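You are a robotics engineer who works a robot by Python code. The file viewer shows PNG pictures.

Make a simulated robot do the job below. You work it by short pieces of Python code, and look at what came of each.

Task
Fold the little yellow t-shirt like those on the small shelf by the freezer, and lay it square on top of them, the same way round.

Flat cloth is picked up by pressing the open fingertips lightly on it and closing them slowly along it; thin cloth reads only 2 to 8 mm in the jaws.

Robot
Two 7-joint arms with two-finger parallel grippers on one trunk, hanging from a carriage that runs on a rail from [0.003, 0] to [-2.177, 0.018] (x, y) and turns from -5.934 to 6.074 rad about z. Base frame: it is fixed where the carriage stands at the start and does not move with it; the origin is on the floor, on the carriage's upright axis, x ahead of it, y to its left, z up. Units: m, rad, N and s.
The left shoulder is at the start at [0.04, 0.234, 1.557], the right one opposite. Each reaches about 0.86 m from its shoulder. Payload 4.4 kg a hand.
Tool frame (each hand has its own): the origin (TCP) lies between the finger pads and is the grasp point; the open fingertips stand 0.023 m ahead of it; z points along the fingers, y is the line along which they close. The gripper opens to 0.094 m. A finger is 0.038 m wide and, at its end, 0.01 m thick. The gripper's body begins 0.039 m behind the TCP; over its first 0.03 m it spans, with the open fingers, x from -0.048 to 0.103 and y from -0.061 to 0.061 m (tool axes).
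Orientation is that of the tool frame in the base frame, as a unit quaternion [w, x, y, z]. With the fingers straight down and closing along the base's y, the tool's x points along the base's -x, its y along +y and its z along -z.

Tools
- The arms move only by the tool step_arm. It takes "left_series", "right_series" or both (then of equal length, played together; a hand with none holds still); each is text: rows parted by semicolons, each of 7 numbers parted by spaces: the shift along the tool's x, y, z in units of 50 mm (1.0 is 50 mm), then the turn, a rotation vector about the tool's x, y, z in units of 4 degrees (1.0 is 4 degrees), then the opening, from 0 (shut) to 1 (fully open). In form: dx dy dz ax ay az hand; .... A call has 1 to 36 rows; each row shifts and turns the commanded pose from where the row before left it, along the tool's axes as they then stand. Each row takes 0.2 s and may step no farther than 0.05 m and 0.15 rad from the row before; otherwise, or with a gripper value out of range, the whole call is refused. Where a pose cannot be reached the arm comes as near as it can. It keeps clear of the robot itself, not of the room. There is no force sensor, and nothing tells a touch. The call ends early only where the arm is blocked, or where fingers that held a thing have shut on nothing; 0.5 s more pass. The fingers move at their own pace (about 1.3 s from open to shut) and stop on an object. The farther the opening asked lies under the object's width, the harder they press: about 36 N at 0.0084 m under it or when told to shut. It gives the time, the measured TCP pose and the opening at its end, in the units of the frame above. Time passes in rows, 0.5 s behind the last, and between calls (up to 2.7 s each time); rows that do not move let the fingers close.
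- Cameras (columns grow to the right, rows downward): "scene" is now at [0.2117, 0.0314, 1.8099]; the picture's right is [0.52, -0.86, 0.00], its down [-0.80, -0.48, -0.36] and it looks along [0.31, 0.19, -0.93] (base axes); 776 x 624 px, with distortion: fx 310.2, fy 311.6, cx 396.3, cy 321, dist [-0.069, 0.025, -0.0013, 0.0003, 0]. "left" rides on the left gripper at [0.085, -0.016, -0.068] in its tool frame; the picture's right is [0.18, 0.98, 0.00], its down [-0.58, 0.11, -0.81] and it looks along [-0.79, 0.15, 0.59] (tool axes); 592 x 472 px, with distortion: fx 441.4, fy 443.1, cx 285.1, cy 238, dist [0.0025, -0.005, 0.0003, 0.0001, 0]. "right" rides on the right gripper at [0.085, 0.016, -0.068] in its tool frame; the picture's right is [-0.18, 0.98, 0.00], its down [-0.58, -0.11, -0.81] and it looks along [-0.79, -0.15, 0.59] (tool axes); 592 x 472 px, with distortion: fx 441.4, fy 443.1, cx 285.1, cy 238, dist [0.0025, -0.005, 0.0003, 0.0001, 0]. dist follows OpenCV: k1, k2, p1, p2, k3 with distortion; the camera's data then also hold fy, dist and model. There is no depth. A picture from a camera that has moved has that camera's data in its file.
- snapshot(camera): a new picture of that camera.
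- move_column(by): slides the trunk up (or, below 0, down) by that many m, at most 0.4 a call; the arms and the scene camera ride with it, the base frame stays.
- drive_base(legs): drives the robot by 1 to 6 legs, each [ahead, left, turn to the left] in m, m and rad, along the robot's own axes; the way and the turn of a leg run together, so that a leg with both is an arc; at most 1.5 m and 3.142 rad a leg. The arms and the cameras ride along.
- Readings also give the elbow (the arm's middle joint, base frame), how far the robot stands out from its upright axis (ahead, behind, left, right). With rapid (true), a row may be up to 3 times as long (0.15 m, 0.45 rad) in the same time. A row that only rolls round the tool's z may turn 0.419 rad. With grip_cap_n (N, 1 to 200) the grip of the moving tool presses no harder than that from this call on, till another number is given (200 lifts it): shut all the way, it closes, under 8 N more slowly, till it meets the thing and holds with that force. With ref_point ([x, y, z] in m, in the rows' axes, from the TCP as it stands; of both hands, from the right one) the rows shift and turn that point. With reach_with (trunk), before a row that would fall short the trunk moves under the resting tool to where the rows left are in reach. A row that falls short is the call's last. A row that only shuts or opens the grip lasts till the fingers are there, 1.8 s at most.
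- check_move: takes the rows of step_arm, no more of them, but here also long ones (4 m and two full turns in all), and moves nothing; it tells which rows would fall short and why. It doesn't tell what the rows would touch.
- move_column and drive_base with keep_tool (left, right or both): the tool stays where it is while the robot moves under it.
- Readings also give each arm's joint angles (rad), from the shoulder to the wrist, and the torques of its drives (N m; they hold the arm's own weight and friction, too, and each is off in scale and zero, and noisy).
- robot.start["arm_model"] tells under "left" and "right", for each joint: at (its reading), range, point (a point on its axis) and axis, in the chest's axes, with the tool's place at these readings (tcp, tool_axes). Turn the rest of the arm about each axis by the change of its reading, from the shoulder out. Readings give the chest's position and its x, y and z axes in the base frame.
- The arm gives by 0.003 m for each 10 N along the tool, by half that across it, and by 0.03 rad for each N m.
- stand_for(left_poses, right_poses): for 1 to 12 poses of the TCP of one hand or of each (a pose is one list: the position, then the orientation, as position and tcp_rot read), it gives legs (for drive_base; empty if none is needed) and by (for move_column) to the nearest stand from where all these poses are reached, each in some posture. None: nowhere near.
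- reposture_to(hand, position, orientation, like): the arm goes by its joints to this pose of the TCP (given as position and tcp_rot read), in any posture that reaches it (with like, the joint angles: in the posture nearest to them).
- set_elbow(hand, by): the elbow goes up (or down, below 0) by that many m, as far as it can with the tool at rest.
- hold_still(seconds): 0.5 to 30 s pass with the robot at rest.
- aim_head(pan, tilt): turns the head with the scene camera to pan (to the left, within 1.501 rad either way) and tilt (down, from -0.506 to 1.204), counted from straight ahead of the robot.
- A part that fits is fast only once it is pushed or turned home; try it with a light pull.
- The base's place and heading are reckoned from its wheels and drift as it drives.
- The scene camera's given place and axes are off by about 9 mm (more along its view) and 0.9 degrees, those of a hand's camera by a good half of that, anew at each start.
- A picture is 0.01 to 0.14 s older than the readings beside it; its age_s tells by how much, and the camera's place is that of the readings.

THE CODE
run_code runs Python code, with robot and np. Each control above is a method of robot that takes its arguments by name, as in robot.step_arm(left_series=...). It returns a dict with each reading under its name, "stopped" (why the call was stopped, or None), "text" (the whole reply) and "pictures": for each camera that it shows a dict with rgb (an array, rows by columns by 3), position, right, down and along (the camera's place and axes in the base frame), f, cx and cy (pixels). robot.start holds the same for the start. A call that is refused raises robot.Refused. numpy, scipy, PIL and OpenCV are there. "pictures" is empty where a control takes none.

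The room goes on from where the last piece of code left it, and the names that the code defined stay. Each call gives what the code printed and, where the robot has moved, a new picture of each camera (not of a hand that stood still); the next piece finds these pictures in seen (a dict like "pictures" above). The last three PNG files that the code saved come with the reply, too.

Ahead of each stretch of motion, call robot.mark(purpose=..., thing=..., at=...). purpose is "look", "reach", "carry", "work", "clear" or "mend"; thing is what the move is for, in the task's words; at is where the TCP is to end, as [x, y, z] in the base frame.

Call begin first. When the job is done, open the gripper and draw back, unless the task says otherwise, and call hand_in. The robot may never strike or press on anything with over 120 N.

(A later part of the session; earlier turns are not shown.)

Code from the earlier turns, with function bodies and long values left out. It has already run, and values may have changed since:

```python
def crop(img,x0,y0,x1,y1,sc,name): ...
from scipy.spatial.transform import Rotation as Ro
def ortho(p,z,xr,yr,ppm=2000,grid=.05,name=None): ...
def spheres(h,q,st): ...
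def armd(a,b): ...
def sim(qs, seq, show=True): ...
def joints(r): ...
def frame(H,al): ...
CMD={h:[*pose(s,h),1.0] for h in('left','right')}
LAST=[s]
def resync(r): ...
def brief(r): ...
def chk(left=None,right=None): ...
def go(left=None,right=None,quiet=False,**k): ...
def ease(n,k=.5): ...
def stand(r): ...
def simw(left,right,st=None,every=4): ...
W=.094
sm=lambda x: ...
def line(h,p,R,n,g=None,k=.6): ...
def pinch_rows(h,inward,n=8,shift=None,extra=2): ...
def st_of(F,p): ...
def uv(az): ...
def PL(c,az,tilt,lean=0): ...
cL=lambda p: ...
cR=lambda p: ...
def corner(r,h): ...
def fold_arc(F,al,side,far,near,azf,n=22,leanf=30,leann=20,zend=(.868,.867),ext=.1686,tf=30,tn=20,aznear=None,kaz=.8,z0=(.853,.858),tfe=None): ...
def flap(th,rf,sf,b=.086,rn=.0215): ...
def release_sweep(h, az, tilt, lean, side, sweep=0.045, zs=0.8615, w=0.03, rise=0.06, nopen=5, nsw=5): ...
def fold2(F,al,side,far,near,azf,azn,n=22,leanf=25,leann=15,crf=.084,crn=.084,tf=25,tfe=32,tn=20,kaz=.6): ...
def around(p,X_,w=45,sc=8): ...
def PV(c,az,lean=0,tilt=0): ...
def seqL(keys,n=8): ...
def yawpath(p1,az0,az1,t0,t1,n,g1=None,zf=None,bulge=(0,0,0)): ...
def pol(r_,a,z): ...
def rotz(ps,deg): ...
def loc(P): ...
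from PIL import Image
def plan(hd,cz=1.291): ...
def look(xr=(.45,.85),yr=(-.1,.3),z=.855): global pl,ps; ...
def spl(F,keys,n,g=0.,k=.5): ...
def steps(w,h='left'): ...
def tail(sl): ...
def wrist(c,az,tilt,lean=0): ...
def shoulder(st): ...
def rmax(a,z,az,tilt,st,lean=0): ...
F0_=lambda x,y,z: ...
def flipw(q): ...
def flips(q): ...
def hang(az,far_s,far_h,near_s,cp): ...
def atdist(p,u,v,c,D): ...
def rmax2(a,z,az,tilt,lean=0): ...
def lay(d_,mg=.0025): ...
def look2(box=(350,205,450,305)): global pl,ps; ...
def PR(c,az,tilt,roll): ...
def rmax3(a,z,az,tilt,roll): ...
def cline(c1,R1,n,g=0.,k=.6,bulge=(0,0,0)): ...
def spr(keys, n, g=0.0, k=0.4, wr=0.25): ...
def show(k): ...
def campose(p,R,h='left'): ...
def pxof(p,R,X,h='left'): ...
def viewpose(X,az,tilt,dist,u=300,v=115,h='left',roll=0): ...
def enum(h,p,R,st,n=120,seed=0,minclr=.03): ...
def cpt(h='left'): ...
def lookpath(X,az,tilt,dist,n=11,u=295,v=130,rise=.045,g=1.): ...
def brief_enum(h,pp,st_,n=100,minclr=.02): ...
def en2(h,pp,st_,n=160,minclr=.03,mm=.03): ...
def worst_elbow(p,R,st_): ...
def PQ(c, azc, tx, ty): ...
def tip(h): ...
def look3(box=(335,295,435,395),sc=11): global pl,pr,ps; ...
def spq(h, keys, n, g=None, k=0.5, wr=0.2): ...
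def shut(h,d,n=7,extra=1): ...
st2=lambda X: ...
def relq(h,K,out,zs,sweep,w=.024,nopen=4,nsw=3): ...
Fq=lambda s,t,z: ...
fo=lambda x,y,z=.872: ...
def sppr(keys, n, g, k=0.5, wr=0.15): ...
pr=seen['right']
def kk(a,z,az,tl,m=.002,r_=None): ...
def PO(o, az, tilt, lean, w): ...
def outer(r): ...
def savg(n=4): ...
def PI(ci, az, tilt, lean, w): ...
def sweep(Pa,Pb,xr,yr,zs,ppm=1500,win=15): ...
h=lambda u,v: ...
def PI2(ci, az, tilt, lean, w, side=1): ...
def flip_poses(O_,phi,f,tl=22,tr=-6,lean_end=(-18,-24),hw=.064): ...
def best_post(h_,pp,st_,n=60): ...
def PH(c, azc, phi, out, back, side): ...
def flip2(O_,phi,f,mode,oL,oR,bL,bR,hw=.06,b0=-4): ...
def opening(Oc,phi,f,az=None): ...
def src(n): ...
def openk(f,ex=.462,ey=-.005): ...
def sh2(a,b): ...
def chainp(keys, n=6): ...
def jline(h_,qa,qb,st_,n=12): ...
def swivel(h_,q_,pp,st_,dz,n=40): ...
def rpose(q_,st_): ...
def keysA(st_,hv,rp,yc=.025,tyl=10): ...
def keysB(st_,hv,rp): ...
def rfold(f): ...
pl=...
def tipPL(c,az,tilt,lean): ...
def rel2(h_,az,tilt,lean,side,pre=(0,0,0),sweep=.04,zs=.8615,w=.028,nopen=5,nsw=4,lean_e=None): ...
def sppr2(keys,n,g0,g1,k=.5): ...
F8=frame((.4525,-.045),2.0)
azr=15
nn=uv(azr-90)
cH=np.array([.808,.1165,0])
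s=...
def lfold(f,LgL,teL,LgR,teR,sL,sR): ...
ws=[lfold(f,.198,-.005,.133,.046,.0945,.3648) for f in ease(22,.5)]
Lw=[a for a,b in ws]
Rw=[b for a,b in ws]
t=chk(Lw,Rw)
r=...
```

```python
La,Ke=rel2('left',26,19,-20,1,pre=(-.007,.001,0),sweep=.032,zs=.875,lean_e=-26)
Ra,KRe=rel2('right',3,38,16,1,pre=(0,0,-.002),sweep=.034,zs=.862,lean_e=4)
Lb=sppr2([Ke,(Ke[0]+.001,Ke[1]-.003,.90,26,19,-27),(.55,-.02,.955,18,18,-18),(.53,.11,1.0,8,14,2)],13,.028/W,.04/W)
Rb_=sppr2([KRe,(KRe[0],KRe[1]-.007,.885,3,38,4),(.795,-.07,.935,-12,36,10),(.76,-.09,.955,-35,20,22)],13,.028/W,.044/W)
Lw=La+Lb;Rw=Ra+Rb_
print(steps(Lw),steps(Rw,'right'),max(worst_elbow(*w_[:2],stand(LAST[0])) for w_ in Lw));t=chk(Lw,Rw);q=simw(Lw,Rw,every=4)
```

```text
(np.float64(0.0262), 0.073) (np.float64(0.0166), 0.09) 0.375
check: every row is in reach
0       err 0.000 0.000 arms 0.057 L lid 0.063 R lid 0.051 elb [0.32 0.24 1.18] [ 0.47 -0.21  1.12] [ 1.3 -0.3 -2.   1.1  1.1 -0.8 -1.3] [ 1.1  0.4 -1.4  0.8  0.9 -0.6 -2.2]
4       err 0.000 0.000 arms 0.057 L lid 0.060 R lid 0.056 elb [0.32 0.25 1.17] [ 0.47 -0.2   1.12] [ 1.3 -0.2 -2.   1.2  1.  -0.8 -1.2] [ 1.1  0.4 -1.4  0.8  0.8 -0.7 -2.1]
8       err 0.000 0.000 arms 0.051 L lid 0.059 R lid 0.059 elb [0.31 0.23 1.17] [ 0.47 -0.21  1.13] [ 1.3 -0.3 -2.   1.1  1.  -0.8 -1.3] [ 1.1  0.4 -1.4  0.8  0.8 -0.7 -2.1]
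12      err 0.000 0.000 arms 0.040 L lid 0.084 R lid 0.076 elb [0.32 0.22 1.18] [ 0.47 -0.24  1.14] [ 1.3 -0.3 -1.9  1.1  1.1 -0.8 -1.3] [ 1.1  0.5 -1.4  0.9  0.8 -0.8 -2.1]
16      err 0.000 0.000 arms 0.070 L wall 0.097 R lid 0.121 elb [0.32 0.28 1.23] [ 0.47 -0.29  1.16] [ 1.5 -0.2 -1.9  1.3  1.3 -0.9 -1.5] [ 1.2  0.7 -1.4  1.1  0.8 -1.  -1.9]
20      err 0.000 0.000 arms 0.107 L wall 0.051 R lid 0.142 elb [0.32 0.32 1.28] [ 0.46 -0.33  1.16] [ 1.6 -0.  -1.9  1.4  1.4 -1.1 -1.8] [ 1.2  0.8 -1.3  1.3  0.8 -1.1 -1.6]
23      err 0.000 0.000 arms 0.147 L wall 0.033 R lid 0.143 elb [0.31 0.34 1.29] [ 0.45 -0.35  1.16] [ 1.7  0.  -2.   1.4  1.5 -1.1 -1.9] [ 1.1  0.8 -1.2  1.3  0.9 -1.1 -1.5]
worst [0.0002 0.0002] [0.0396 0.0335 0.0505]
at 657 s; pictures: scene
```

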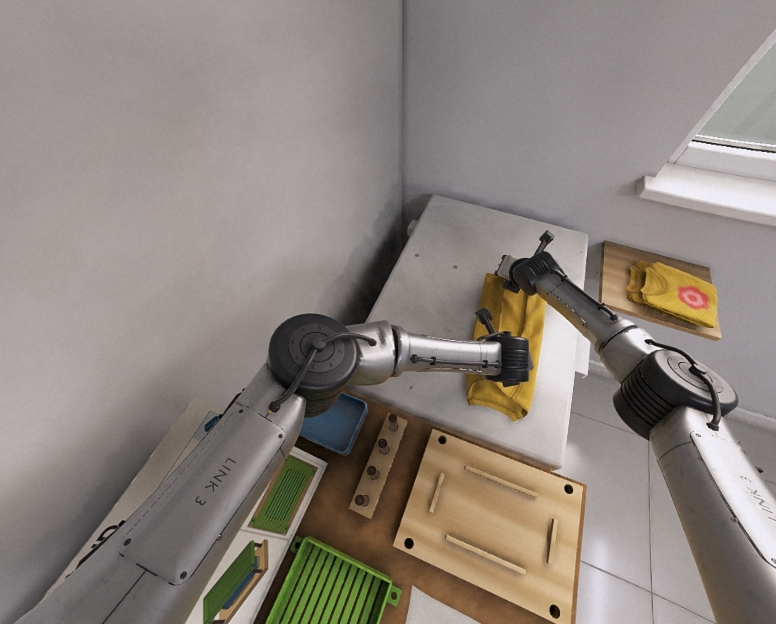

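```python
print(len(Lw),len(Rw))
print(chk(Lw,Rw))
robot.mark(purpose='clear',thing='little yellow t-shirt',at=[0.53,0.11,1.0])
r=go(Lw,Rw)
print(brief(r) if 'brief' in globals() else r['text'])
```

```text
24 24
check: every row is in reach
every row is in reach
t 662.0 stopped None base [0.0002, -0.004, 0.369] chest [-0.0, 0.0001, 1.2682]
left [0.54   0.1117 1.0267] dev mm [0.7 1.3 0.7] deg 0.34 w 0.04 elb [0.312, 0.341, 1.297] 
   q [1.679, 0.002, -1.965, 1.428, 1.484, -1.141, -1.897] tau [31.01, 0.14, 11.51, -2.05, -0.16, 0.02, -0.02]
right [ 0.7627 -0.1039  0.9807] dev mm [ 0.6  0.5 -0.4] deg 0.35 w 0.0431 elb [0.452, -0.346, 1.157] 
   q [1.127, 0.81, -1.255, 1.342, 0.929, -1.103, -1.494] tau [22.57, 6.31, 6.61, 1.68, -0.89, 0.33, 0.21]
t 662.0 stopped None base [0.0002, -0.004, 0.369] chest [-0.0, 0.0001, 1.2682]
left [0.54   0.1117 1.0267] dev mm [0.7 1.3 0.7] deg 0.34 w 0.04 elb [0.312, 0.341, 1.297] 
   q [1.679, 0.002, -1.965, 1.428, 1.484, -1.141, -1.897] tau [31.01, 0.14, 11.51, -2.05, -0.16, 0.02, -0.02]
right [ 0.7627 -0.1039  0.9807] dev mm [ 0.6  0.5 -0.4] deg 0.35 w 0.0431 elb [0.452, -0.346, 1.157] 
   q [1.127, 0.81, -1.255, 1.342, 0.929, -1.103, -1.494] tau [22.57, 6.31, 6.61, 1.68, -0.89, 0.33, 0.21]
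None
at 662 s; pictures: scene, right, left
```

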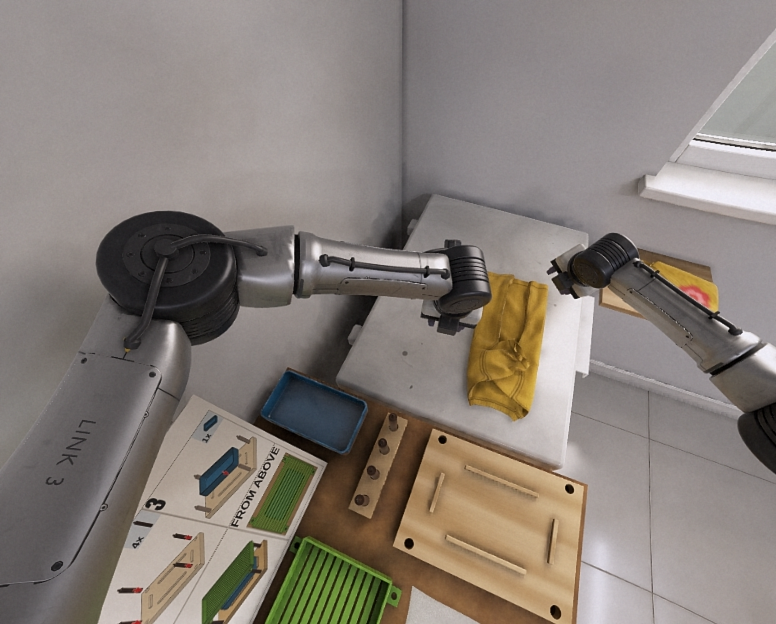

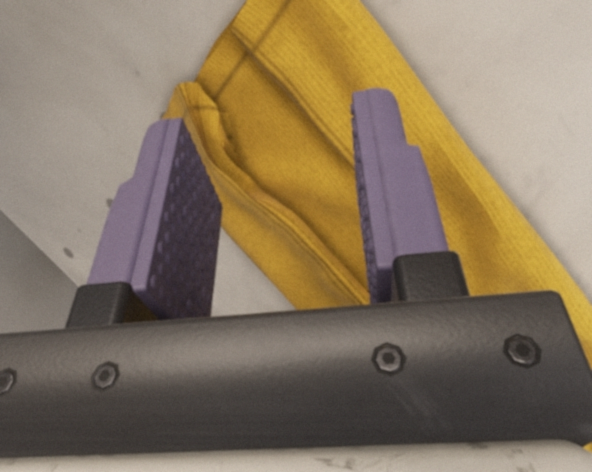

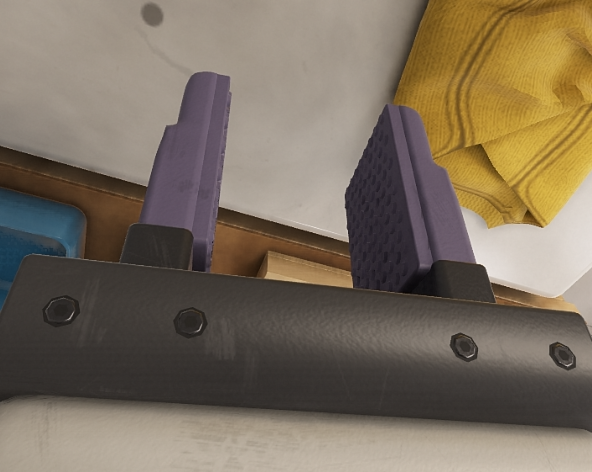

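```python
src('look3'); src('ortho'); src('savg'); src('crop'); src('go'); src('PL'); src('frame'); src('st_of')
ps=savg()
ortho(ps,0.856,(0.40,0.90),(-0.2,0.15),2000,0.05,'o.png')
```

```text
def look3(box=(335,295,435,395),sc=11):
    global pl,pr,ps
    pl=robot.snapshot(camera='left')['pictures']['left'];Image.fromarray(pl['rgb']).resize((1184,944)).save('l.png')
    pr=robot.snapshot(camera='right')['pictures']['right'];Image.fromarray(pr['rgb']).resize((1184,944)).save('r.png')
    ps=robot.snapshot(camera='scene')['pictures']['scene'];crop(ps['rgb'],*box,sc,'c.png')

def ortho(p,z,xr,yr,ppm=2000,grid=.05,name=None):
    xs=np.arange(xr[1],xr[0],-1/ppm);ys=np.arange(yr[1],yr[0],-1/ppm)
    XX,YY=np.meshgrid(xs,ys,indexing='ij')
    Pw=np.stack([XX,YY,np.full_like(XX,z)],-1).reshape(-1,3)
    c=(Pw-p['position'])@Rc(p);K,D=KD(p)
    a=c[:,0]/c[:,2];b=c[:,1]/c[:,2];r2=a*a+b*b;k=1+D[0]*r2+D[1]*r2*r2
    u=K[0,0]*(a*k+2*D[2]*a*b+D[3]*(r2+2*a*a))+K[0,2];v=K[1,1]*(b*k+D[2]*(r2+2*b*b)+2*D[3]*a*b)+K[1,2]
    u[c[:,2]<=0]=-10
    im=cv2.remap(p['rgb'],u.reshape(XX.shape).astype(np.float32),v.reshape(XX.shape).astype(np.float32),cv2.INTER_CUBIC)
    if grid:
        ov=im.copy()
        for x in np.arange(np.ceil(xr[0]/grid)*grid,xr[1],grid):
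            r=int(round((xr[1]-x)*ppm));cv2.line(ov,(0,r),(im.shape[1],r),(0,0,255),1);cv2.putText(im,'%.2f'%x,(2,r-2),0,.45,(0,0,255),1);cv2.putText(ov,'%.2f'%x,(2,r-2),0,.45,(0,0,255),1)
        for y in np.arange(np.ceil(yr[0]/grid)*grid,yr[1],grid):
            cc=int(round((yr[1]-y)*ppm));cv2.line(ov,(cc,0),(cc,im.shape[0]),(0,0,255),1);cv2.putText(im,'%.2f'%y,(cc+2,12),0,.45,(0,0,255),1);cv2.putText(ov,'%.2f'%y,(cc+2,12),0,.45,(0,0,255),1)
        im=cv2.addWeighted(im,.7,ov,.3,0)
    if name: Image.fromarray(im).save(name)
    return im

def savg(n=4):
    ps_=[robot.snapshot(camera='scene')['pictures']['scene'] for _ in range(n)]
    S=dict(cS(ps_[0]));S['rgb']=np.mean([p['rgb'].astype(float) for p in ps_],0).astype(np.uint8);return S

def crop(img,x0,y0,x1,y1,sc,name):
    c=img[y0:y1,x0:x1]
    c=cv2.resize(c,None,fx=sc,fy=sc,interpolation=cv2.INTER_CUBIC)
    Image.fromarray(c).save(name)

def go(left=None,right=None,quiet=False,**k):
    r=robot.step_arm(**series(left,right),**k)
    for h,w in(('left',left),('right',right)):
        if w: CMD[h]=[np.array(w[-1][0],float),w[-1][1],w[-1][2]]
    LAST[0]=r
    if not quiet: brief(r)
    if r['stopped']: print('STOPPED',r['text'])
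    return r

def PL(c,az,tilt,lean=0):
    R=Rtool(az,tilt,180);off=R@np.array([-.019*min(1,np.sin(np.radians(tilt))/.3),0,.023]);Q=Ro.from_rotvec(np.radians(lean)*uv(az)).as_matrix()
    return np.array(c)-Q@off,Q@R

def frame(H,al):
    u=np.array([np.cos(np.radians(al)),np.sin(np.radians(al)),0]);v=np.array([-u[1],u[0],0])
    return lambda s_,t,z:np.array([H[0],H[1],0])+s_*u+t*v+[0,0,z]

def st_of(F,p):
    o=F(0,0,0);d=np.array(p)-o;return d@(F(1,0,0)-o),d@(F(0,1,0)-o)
at 662 s; pictures: o.png
```

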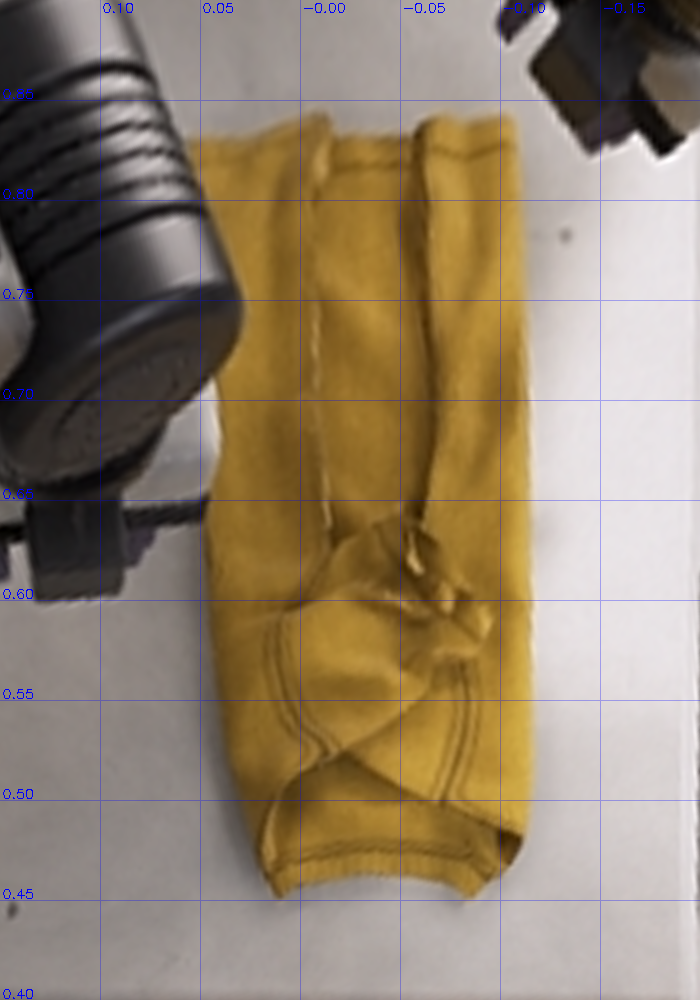

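```python
look3((440,250,580,440),6)
ortho(cL(pl),0.858,(0.42,0.70),(-0.16,0.10),3000,0.05,'o.png')
```

```text
at 662 s; pictures: r.png, c.png, o.png
```

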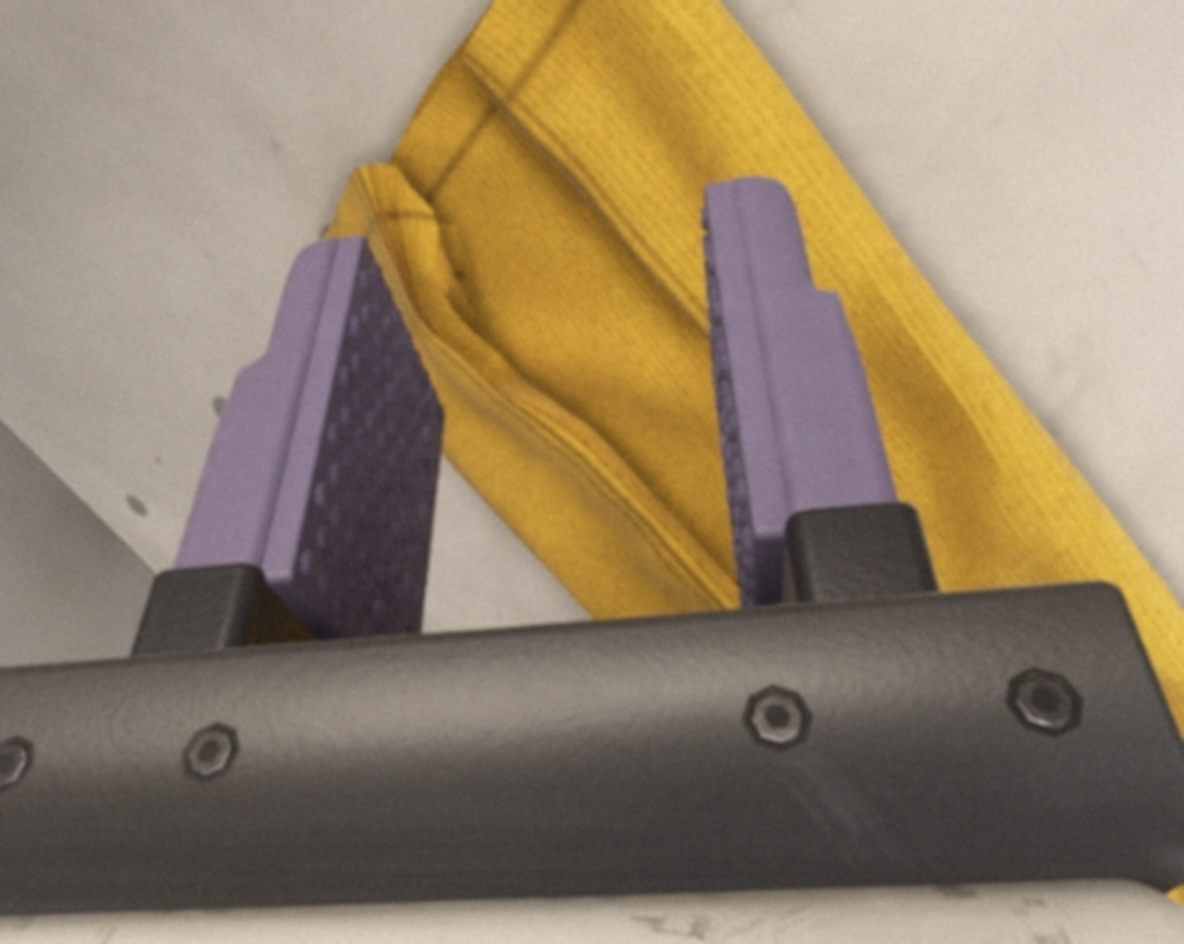

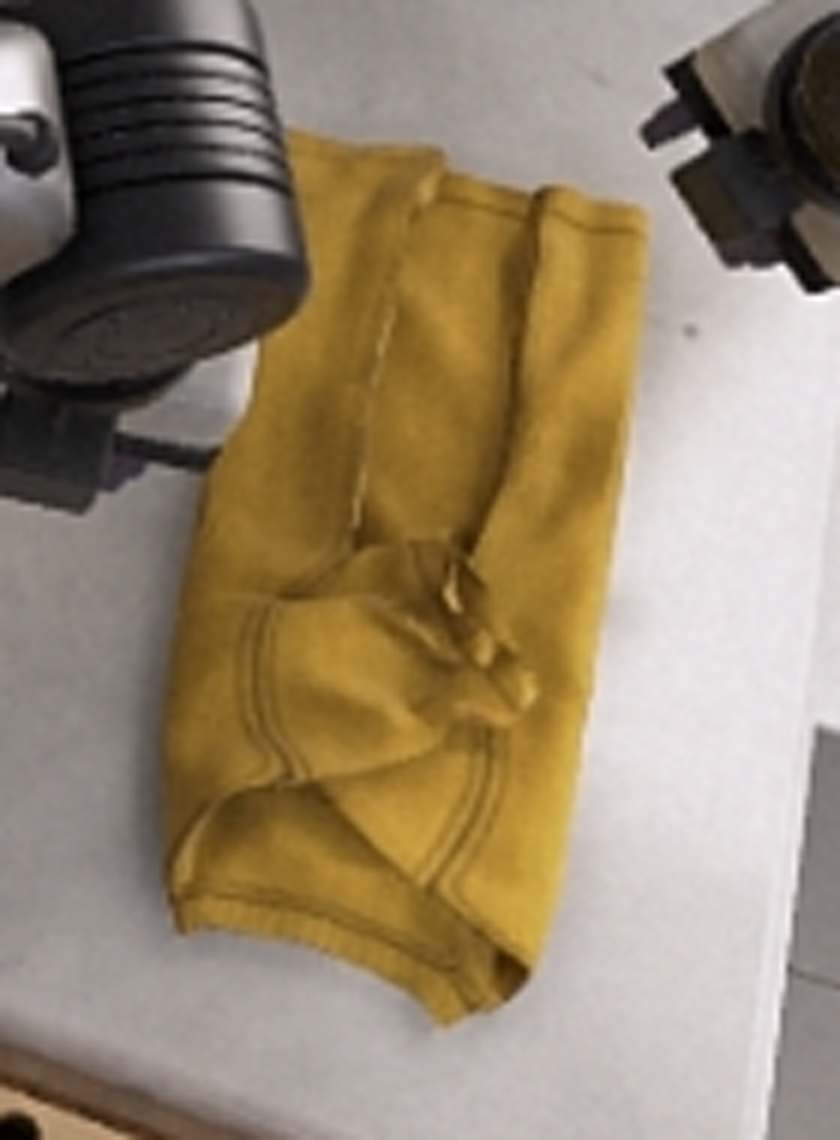

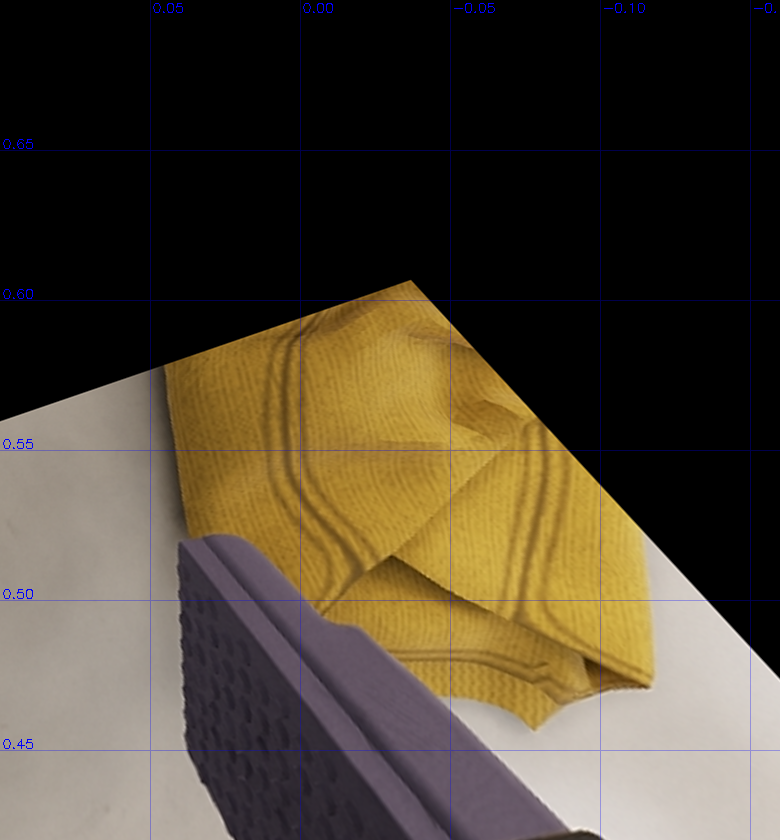

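```python
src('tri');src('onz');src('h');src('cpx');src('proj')
S=savg();R_=cR(pr)
crop(S['rgb'],485,262,555,312,14,'c.png')
ortho(R_,0.855,(0.68,0.88),(-0.14,0.08),4000,0.02,'o.png')
```

```text
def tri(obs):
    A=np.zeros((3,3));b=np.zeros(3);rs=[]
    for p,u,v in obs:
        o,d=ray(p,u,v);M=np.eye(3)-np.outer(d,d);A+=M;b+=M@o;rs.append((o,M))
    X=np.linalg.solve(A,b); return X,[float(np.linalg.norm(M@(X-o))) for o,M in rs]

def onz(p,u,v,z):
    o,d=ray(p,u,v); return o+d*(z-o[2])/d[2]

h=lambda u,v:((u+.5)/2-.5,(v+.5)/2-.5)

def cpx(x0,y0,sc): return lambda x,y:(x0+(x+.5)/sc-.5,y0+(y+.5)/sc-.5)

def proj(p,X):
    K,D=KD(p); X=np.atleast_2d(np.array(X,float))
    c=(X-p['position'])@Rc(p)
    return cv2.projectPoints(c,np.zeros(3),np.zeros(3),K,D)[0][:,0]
at 662 s; pictures: c.png, o.png
```

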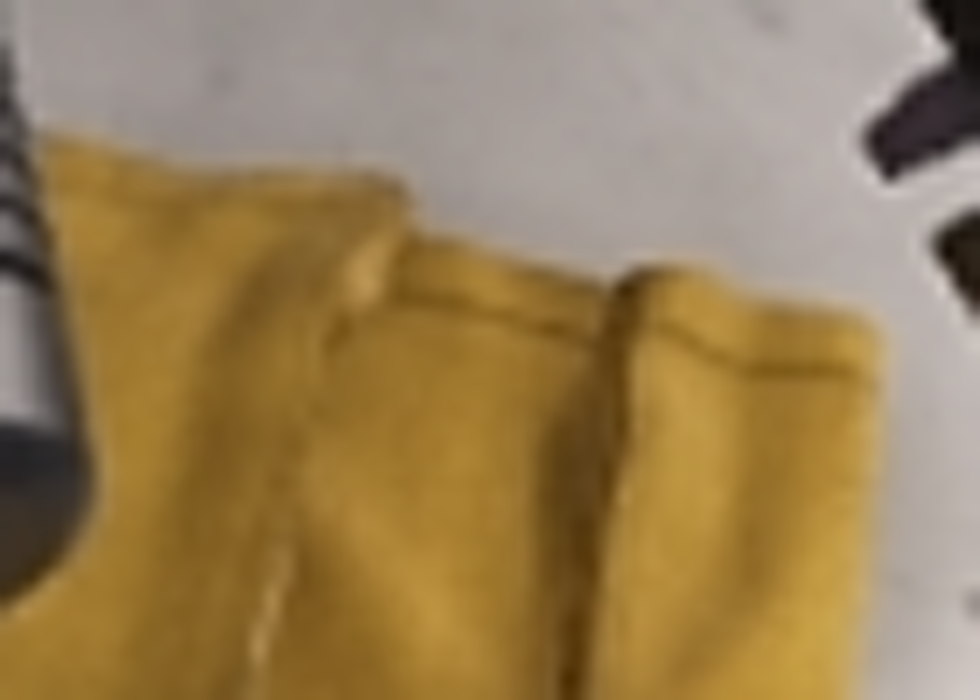

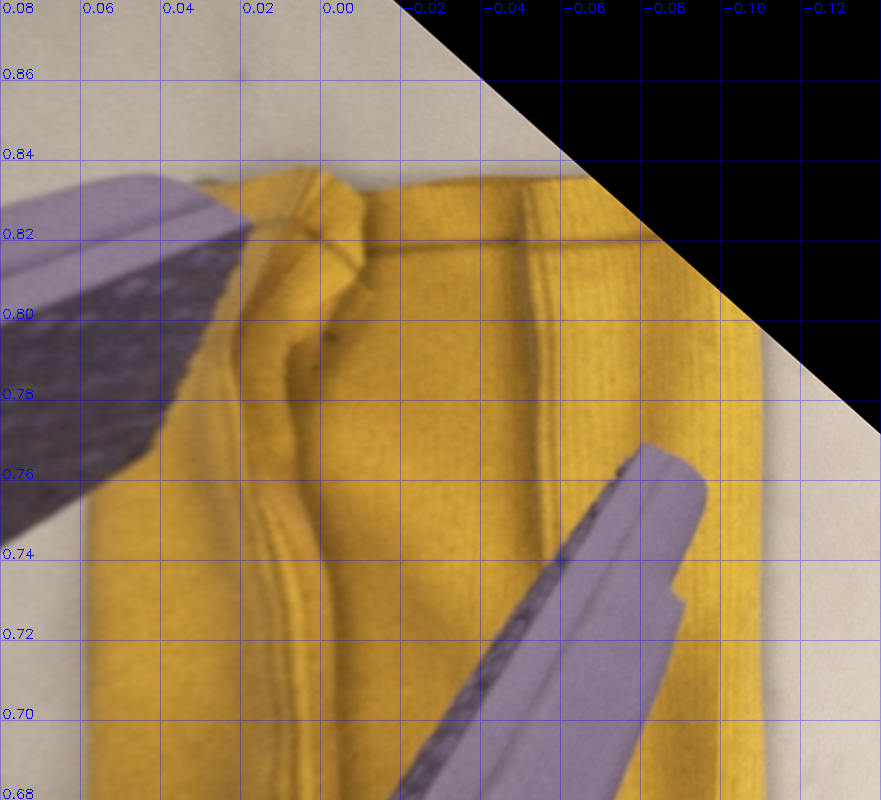

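```python
FH=frame((.833,-.026),181.5);uH=uv(181.5);AZH=-88.5
def hemflip(sb_,tb_,HG=.195,n=24):
    HF=[]
    for f in ease(n,.35):
        th=np.pi*f;rad=(HG-sb_)-.004*np.sin(th)-.019*f
        HF.append((*PL(FH(HG-rad*np.cos(th),tb_,.854+.031*f**1.5+.93*rad*np.sin(th)),AZH,0,-4+26*sm(f)),0.))
    return HF
q0=joints(LAST[0]);st0=stand(LAST[0]);cl=tuple(CMD['left'][:2]);cr=tuple(CMD['right'][:2])
pin=PL(FH(.0185,-.01,.8515),AZH,0,-4);hov=PL(FH(.03,-.01,.90),AZH+5,0,-4)
HF=hemflip(.04,-.01)
for hd in(33,38,45):
  for ch in(1.27,1.2):
    st=(hd,ch)
    for park in([.50,.17,1.06],):
        pk=PL(park,45,10,0)
        pre=PL([.74,-.05,.93],-70,10,0)
        keys=[('now',st0,cl,cr),('park',st0,pk,pre),('turn',st,pk,pre),('hov',st,pk,hov),('pin',st,pk,pin)]+[('f%d'%i,st,pk,HF[i][:2]) for i in(5,11,17,23)]+[('sw',st,pk,PL(FH(.39,-.01,.877),AZH,0,-8))]
        q,o=sim(q0,chainp(keys,5),show=(hd==38 and ch==1.2));print(hd,ch,park,'worst',o[:,:2].max(0).round(4),o[:,2:].min(0).round(3))
```

```text
33 1.27 [0.5, 0.17, 1.06] worst [0.     0.3007] [ 0.035 -0.02  -0.032]
33 1.2 [0.5, 0.17, 1.06] worst [0.     0.3254] [ 0.035 -0.02  -0.032]
38 1.27 [0.5, 0.17, 1.06] worst [0.     0.3166] [ 0.037 -0.02  -0.032]
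park    err 0.000 0.000 arms 0.173 L wall -0.020 R lid 0.137 elb [0.28 0.4  1.34] [ 0.48 -0.23  1.15] [ 1.8  0.2 -1.9  1.6  1.6 -1.3 -1.3] [ 1.2  0.5 -1.3  0.9  1.1 -1.6 -1.1]
turn    err 0.000 0.000 arms 0.173 L wall 0.027 R lid 0.137 elb [0.22 0.35 1.29] [ 0.52 -0.28  1.12] [ 1.8 -0.2 -1.8  1.3  1.7 -1.4 -1.6] [ 1.1  1.  -1.1  1.4  1.2 -1.7 -1. ]
hov     err 0.000 0.000 arms 0.218 L wall 0.027 R lid 0.103 elb [0.22 0.35 1.29] [ 0.54 -0.19  1.11] [ 1.8 -0.2 -1.8  1.3  1.7 -1.4 -1.6] [ 1.2  0.8 -1.1  0.8  1.3 -1.6 -1. ]
pin     err 0.000 0.000 arms 0.207 L wall 0.027 R lid 0.055 elb [0.22 0.35 1.29] [ 0.54 -0.15  1.09] [ 1.8 -0.2 -1.8  1.3  1.7 -1.4 -1.6] [ 1.2  0.7 -1.1  0.6  1.3 -1.5 -1.1]
f5      err 0.000 0.000 arms 0.183 L wall 0.027 R lid 0.148 elb [0.22 0.35 1.29] [ 0.53 -0.25  1.11] [ 1.8 -0.2 -1.8  1.3  1.7 -1.4 -1.6] [ 1.1  1.  -1.1  1.3  1.3 -1.7 -0.7]
f11     err 0.000 0.000 arms 0.095 L wall 0.027 R lid 0.196 elb [0.22 0.35 1.29] [ 0.51 -0.33  1.14] [ 1.8 -0.2 -1.8  1.3  1.7 -1.4 -1.6] [ 1.1  1.2 -1.   1.9  1.3 -1.7 -0.3]
f17     err 0.000 0.000 arms 0.088 L wall 0.027 R table 0.121 elb [0.22 0.35 1.29] [ 0.49 -0.35  1.12] [ 1.8 -0.2 -1.8  1.3  1.7 -1.4 -1.6] [ 0.9  1.2 -1.1  2.3  1.  -1.7  0.1]
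f23     err 0.000 0.000 arms 0.115 L wall 0.027 R table 0.046 elb [0.22 0.35 1.29] [ 0.48 -0.35  1.09] [ 1.8 -0.2 -1.8  1.3  1.7 -1.4 -1.6] [ 0.8  1.2 -1.2  2.4  0.7 -1.6  0.2]
sw      err 0.000 0.000 arms 0.109 L wall 0.027 R table 0.044 elb [0.22 0.35 1.29] [ 0.48 -0.35  1.1 ] [ 1.8 -0.2 -1.8  1.3  1.7 -1.4 -1.6] [ 0.8  1.2 -1.2  2.3  1.3 -1.5  0.1]
38 1.2 [0.5, 0.17, 1.06] worst [0.     0.0002] [ 0.084 -0.02   0.044]
45 1.27 [0.5, 0.17, 1.06] worst [0.     0.0002] [ 0.084 -0.02   0.044]
45 1.2 [0.5, 0.17, 1.06] worst [0.     0.0001] [ 0.085 -0.02   0.044]
at 662 s; pictures: none, as the robot has not moved
```

```python
for hd in(38,41,44):
    st=(hd,st0[1])
    for park,pa in(([.47,.17,1.06],(35,10,0)),([.46,.19,1.05],(30,20,0))):
        pk=PL(park,*pa)
        keys=[('now',st0,cl,cr),('turn',st,cl,cr),('hov',st,pk,hov),('pin',st,pk,pin)]+[('f%d'%i,st,pk,HF[i][:2]) for i in(2,5,8,11,14,17,20,23)]+[('sw',st,pk,PL(FH(.39,-.01,.877),AZH,0,-8))]
        q,o=sim(q0,chainp(keys,6),show=(hd==41 and park[1]==.19));print(hd,park,'worst',o[:,:2].max(0).round(4),o[:,1].argmax()//6,o[:,2:].min(0).round(3))
```

```text
38 [0.47, 0.17, 1.06] worst [0.     0.3247] 9 [ 0.033  0.002 -0.032]
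38 [0.46, 0.19, 1.05] worst [0.     0.3247] 9 [ 0.046 -0.016 -0.032]
41 [0.47, 0.17, 1.06] worst [0.0016 0.0002] 5 [0.08  0.002 0.044]
turn    err 0.002 0.000 arms 0.151 L poster 0.064 R lid 0.143 elb [0.23 0.29 1.2 ] [ 0.49 -0.36  1.21] [ 1.4 -0.4 -1.6  1.   1.2 -1.4 -2.3] [ 0.9  1.4 -1.2  1.7  1.  -1.  -1.3]
hov     err 0.000 0.000 arms 0.212 L wall -0.026 R lid 0.103 elb [0.19 0.4  1.22] [ 0.54 -0.18  1.15] [ 1.4 -0.1 -1.5  1.5  1.1 -1.6 -1.7] [ 1.1  0.8 -1.2  0.8  1.3 -1.4 -1.1]
pin     err 0.000 0.000 arms 0.180 L wall -0.026 R lid 0.055 elb [0.19 0.4  1.22] [ 0.53 -0.12  1.14] [ 1.4 -0.1 -1.5  1.5  1.1 -1.6 -1.7] [ 1.1  0.7 -1.2  0.4  1.3 -1.3 -1.2]
f2      err 0.000 0.000 arms 0.226 L wall -0.026 R lid 0.100 elb [0.19 0.4  1.22] [ 0.54 -0.21  1.15] [ 1.4 -0.1 -1.5  1.5  1.1 -1.6 -1.7] [ 1.   0.9 -1.1  0.9  1.3 -1.4 -0.9]
f5      err 0.000 0.000 arms 0.234 L wall -0.026 R lid 0.148 elb [0.19 0.4  1.22] [ 0.53 -0.25  1.17] [ 1.4 -0.1 -1.5  1.5  1.1 -1.6 -1.7] [ 1.   1.  -1.1  1.3  1.3 -1.5 -0.7]
f8      err 0.000 0.000 arms 0.183 L wall -0.026 R lid 0.184 elb [0.19 0.4  1.22] [ 0.52 -0.3   1.19] [ 1.4 -0.1 -1.5  1.5  1.1 -1.6 -1.7] [ 1.   1.2 -1.1  1.6  1.3 -1.5 -0.5]
f11     err 0.000 0.000 arms 0.133 L wall -0.026 R lid 0.196 elb [0.19 0.4  1.22] [ 0.51 -0.33  1.2 ] [ 1.4 -0.1 -1.5  1.5  1.1 -1.6 -1.7] [ 1.   1.3 -1.1  1.9  1.2 -1.5 -0.2]
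f14     err 0.000 0.000 arms 0.105 L wall -0.026 R lid 0.180 elb [0.19 0.4  1.22] [ 0.5  -0.35  1.2 ] [ 1.4 -0.1 -1.5  1.5  1.1 -1.6 -1.7] [ 0.9  1.3 -1.2  2.2  1.1 -1.5 -0. ]
f17     err 0.000 0.000 arms 0.097 L wall -0.026 R table 0.121 elb [0.19 0.4  1.22] [ 0.49 -0.35  1.19] [ 1.4 -0.1 -1.5  1.5  1.1 -1.6 -1.7] [ 0.8  1.3 -1.2  2.3  0.8 -1.5  0.2]
f20     err 0.000 0.000 arms 0.098 L wall -0.026 R table 0.074 elb [0.19 0.4  1.22] [ 0.49 -0.34  1.17] [ 1.4 -0.1 -1.5  1.5  1.1 -1.6 -1.7] [ 0.8  1.2 -1.3  2.3  0.7 -1.5  0.3]
f23     err 0.000 0.000 arms 0.108 L wall -0.026 R table 0.046 elb [0.19 0.4  1.22] [ 0.49 -0.33  1.15] [ 1.4 -0.1 -1.5  1.5  1.1 -1.6 -1.7] [ 0.7  1.2 -1.3  2.3  0.6 -1.4  0.3]
sw      err 0.000 0.000 arms 0.115 L wall -0.026 R table 0.044 elb [0.19 0.4  1.22] [ 0.49 -0.34  1.16] [ 1.4 -0.1 -1.5  1.5  1.1 -1.6 -1.7] [ 0.7  1.2 -1.3  2.2  1.2 -1.3  0.1]
41 [0.46, 0.19, 1.05] worst [0.0016 0.0002] 5 [ 0.096 -0.026  0.044]
44 [0.47, 0.17, 1.06] worst [0.0308 0.0002] 5 [0.08  0.01  0.044]
44 [0.46, 0.19, 1.05] worst [0.0308 0.0002] 5 [ 0.095 -0.017  0.044]
at 662 s; pictures: none, as the robot has not moved
```

```python
st=(41,st0[1]);res=[]
tail=[('hov',hov),('pin',pin)]+[('f%d'%i,HF[i][:2]) for i in(5,11,14,17,20,23)]+[('sw',PL(FH(.39,-.01,.877),AZH,0,-8))]
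qT,o=sim(q0,chainp([('now',st0,cl,cr),('turn',st,cl,cr)],8),show=False)
qq=dict(qT);RS=[];prev=cr
for lab,ps_ in tail:
    qq,_=sim(qq,chainp([('a',st,None,prev),(lab,st,None,ps_)],6),show=False);RS.append(spheres('right',qq['right'],st));prev=ps_
import itertools
for x,y,z,az,tl_ in itertools.product((.48,.52,.56),(.13,.16,.19),(1.03,1.1,1.17),(26,60,90),(-10,5,20)):
    pk=PL([x,y,z],az,tl_,0)
    q,o=sim(qT,chainp([('a',st,cl,None),('b',st,pk,None)],5),show=False)
    a=spheres('left',q['left'],st);m=min(armd(a,b) for b in RS)
    if o[-1,0]<1e-3: res.append((round(min(m-.03,o[:,3].min()),3),x,y,z,az,tl_,round(m,3),o[:,3].min().round(3),a[5,:3].round(2),q['left'].round(2)))
res.sort(key=lambda r:-r[0])
for r_ in res[:12]: print(r_)
print(np.degrees(Ro.from_matrix(cl[1].T@PL([0,0,0],26,0,0)[1]).as_rotvec()))
```

```text
(np.float64(0.072), 0.52, 0.16, 1.17, 90, 5, np.float64(0.114), np.float64(0.072), array([0.24, 0.3 , 1.28]), array([ 1.57, -0.38, -1.25,  0.95,  1.3 , -1.88, -1.01]))
(np.float64(0.069), 0.52, 0.16, 1.17, 60, -10, np.float64(0.104), np.float64(0.069), array([0.24, 0.31, 1.29]), array([ 1.6 , -0.36, -1.29,  0.88,  1.6 , -1.79, -1.55]))
(np.float64(0.069), 0.52, 0.19, 1.17, 90, 20, np.float64(0.134), np.float64(0.069), array([0.24, 0.3 , 1.29]), array([ 1.62, -0.37, -1.35,  0.95,  1.18, -1.95, -1.06]))
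(np.float64(0.068), 0.52, 0.16, 1.1, 90, 5, np.float64(0.099), np.float64(0.068), array([0.24, 0.3 , 1.24]), array([ 1.45, -0.36, -1.32,  0.99,  1.24, -1.8 , -0.99]))
(np.float64(0.067), 0.52, 0.16, 1.17, 60, 5, np.float64(0.1), np.float64(0.067), array([0.24, 0.31, 1.28]), array([ 1.59, -0.35, -1.29,  0.99,  1.34, -1.82, -1.5 ]))
(np.float64(0.067), 0.52, 0.19, 1.17, 26, -10, np.float64(0.12), np.float64(0.067), array([0.24, 0.31, 1.29]), array([ 1.6 , -0.36, -1.28,  0.81,  1.54, -1.9 , -2.21]))
(np.float64(0.065), 0.52, 0.16, 1.17, 60, 20, np.float64(0.095), np.float64(0.065), array([0.24, 0.31, 1.29]), array([ 1.62, -0.35, -1.37,  1.09,  1.18, -1.81, -1.45]))
(np.float64(0.061), 0.52, 0.19, 1.1, 26, -10, np.float64(0.104), np.float64(0.061), array([0.23, 0.31, 1.25]), array([ 1.49, -0.33, -1.35,  0.86,  1.49, -1.81, -2.21]))
(np.float64(0.061), 0.52, 0.19, 1.1, 90, 20, np.float64(0.091), np.float64(0.066), array([0.24, 0.31, 1.25]), array([ 1.5 , -0.36, -1.42,  0.99,  1.12, -1.88, -1.02]))
(np.float64(0.06), 0.48, 0.13, 1.17, 90, 5, np.float64(0.094), np.float64(0.06), array([0.24, 0.31, 1.26]), array([ 1.52, -0.34, -1.23,  1.19,  1.32, -1.94, -0.82]))
(np.float64(0.059), 0.48, 0.13, 1.17, 90, 20, np.float64(0.089), np.float64(0.07), array([0.24, 0.3 , 1.3 ]), array([ 1.64, -0.37, -1.39,  1.16,  1.31, -1.99, -0.82]))
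(np.float64(0.059), 0.52, 0.16, 1.17, 26, 5, np.float64(0.093), np.float64(0.059), array([0.23, 0.32, 1.29]), array([ 1.6 , -0.33, -1.32,  1.02,  1.39, -1.75, -2.08]))
[  0.2253 -14.1972 -18.1526]
at 662 s; pictures: none, as the robot has not moved
```

```python
robot.mark(purpose='reach',thing='hem of the yellow t-shirt',at=[float(v) for v in pin[0]])
r=robot.drive_base(legs=[[0,0,0.34]],keep_tool='both');LAST[0]=r
g_={k:[CMD[k][0].copy(),CMD[k][1].copy()] for k in CMD}
brief(r);resync(r);print(r['stopped'],stand(r))
```

```text
t 665.3 stopped None base [-0.0009, -0.0005, 0.712] chest [-0.0, 0.0001, 1.2703]
left [0.5393 0.1131 1.0269] dev mm [-0.   2.7  0.9] deg 0.37 w 0.04 elb [0.244, 0.286, 1.266] 
   q [1.587, -0.412, -1.888, 1.045, 1.522, -1.178, -2.211] tau [26.36, 0.3, 10.21, -1.45, -0.23, 0.29, -0.05]
right [ 0.7634 -0.1016  0.9807] dev mm [ 1.3  2.8 -0.4] deg 0.32 w 0.0431 elb [0.489, -0.362, 1.213] 
   q [0.929, 1.354, -1.223, 1.641, 0.972, -0.974, -1.281] tau [14.54, 12.57, 7.16, 0.66, -0.78, 0.18, 0.16]
None (np.float64(40.79459501331461), 1.2703)
at 665 s; pictures: scene
```

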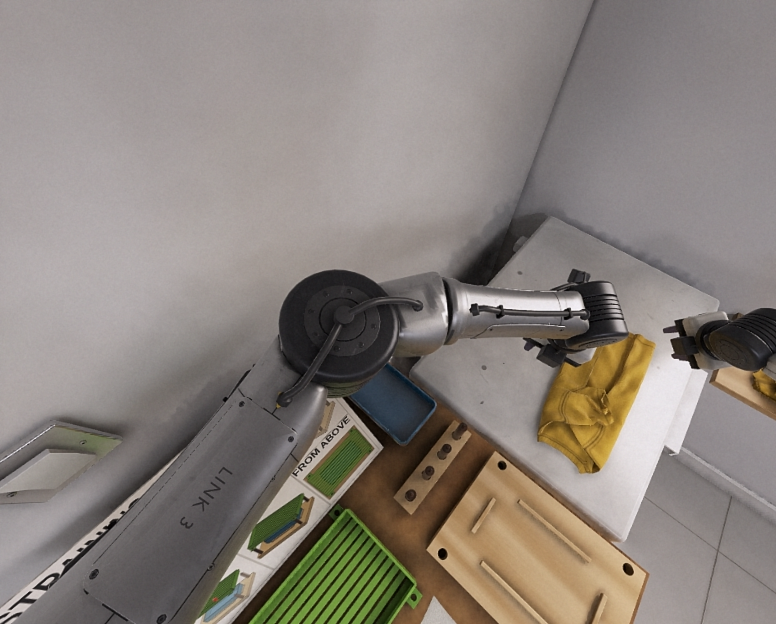

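```python
pk=PL([.515,.16,1.10],90,5,0)
n=14
Lw=line('left',*pk,n,g=.05/W,k=.5)
hov=PL(FH(.022,-.01,.895),AZH,0,-4)
Rw=line('right',*hov,n,g=.044/W,k=.5)
print(steps(Lw,'left'),steps(Rw,'right'));simw(Lw,Rw,every=4);t=chk(Lw,Rw)
if 'every row' in t:
    robot.mark(purpose='reach',thing='hem of the yellow t-shirt',at=[float(v) for v in pin[0]])
    r=go(Lw,Rw);look3((520,310,680,490),6)
    ortho(cR(pr),0.853,(0.74,0.88),(-0.12,0.08),4500,0.02,'o.png')
```

```text
(np.float64(0.0102), 0.132) (np.float64(0.0106), 0.095)
0       err 0.000 0.000 arms 0.148 L poster 0.079 R lid 0.141 elb [0.24 0.29 1.23] [ 0.49 -0.36  1.21] [ 1.4 -0.4 -1.7  1.   1.3 -1.3 -2.2] [ 0.9  1.3 -1.2  1.6  1.  -1.  -1.3]
4       err 0.000 0.000 arms 0.150 L wall 0.075 R lid 0.131 elb [0.24 0.3  1.24] [ 0.51 -0.31  1.19] [ 1.5 -0.4 -1.6  1.1  1.3 -1.5 -1.8] [ 1.   1.2 -1.2  1.4  1.1 -1.2 -1.2]
8       err 0.000 0.000 arms 0.185 L wall 0.067 R lid 0.117 elb [0.24 0.31 1.25] [ 0.53 -0.25  1.16] [ 1.5 -0.3 -1.5  1.   1.4 -1.6 -1.4] [ 1.   1.  -1.2  1.1  1.2 -1.3 -1.1]
12      err 0.000 0.000 arms 0.208 L wall 0.059 R lid 0.102 elb [0.24 0.32 1.26] [ 0.54 -0.18  1.15] [ 1.5 -0.3 -1.5  1.   1.4 -1.7 -1. ] [ 1.1  0.8 -1.1  0.7  1.3 -1.4 -1. ]
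13      err 0.000 0.000 arms 0.202 L wall 0.058 R lid 0.098 elb [0.24 0.32 1.26] [ 0.54 -0.16  1.15] [ 1.5 -0.3 -1.5  1.   1.4 -1.7 -0.9] [ 1.1  0.8 -1.1  0.7  1.3 -1.4 -1. ]
worst [0.0002 0.    ] [0.1459 0.0578 0.0984]
check: every row is in reach
t 668.9 stopped None base [-0.0009, -0.0005, 0.712] chest [-0.0, 0.0, 1.2706]
left [0.5147 0.1631 1.1236] dev mm [-0.3 -0.4  0.2] deg 0.29 w 0.051 elb [0.233, 0.313, 1.321] 
   q [1.735, -0.328, -1.772, 1.038, 1.763, -1.482, -0.937] tau [28.49, 1.48, 10.13, -3.0, 0.01, -0.12, -0.04]
right [ 0.8121 -0.017   0.9182] dev mm [-0.2 -0.5  0.3] deg 0.39 w 0.0431 elb [0.539, -0.162, 1.151] 
   q [1.098, 0.771, -1.121, 0.675, 1.316, -1.436, -1.04] tau [22.16, 9.31, 3.49, 1.77, -0.46, -0.15, 0.14]
at 669 s; pictures: scene, right, left, r.png, c.png, o.png
```

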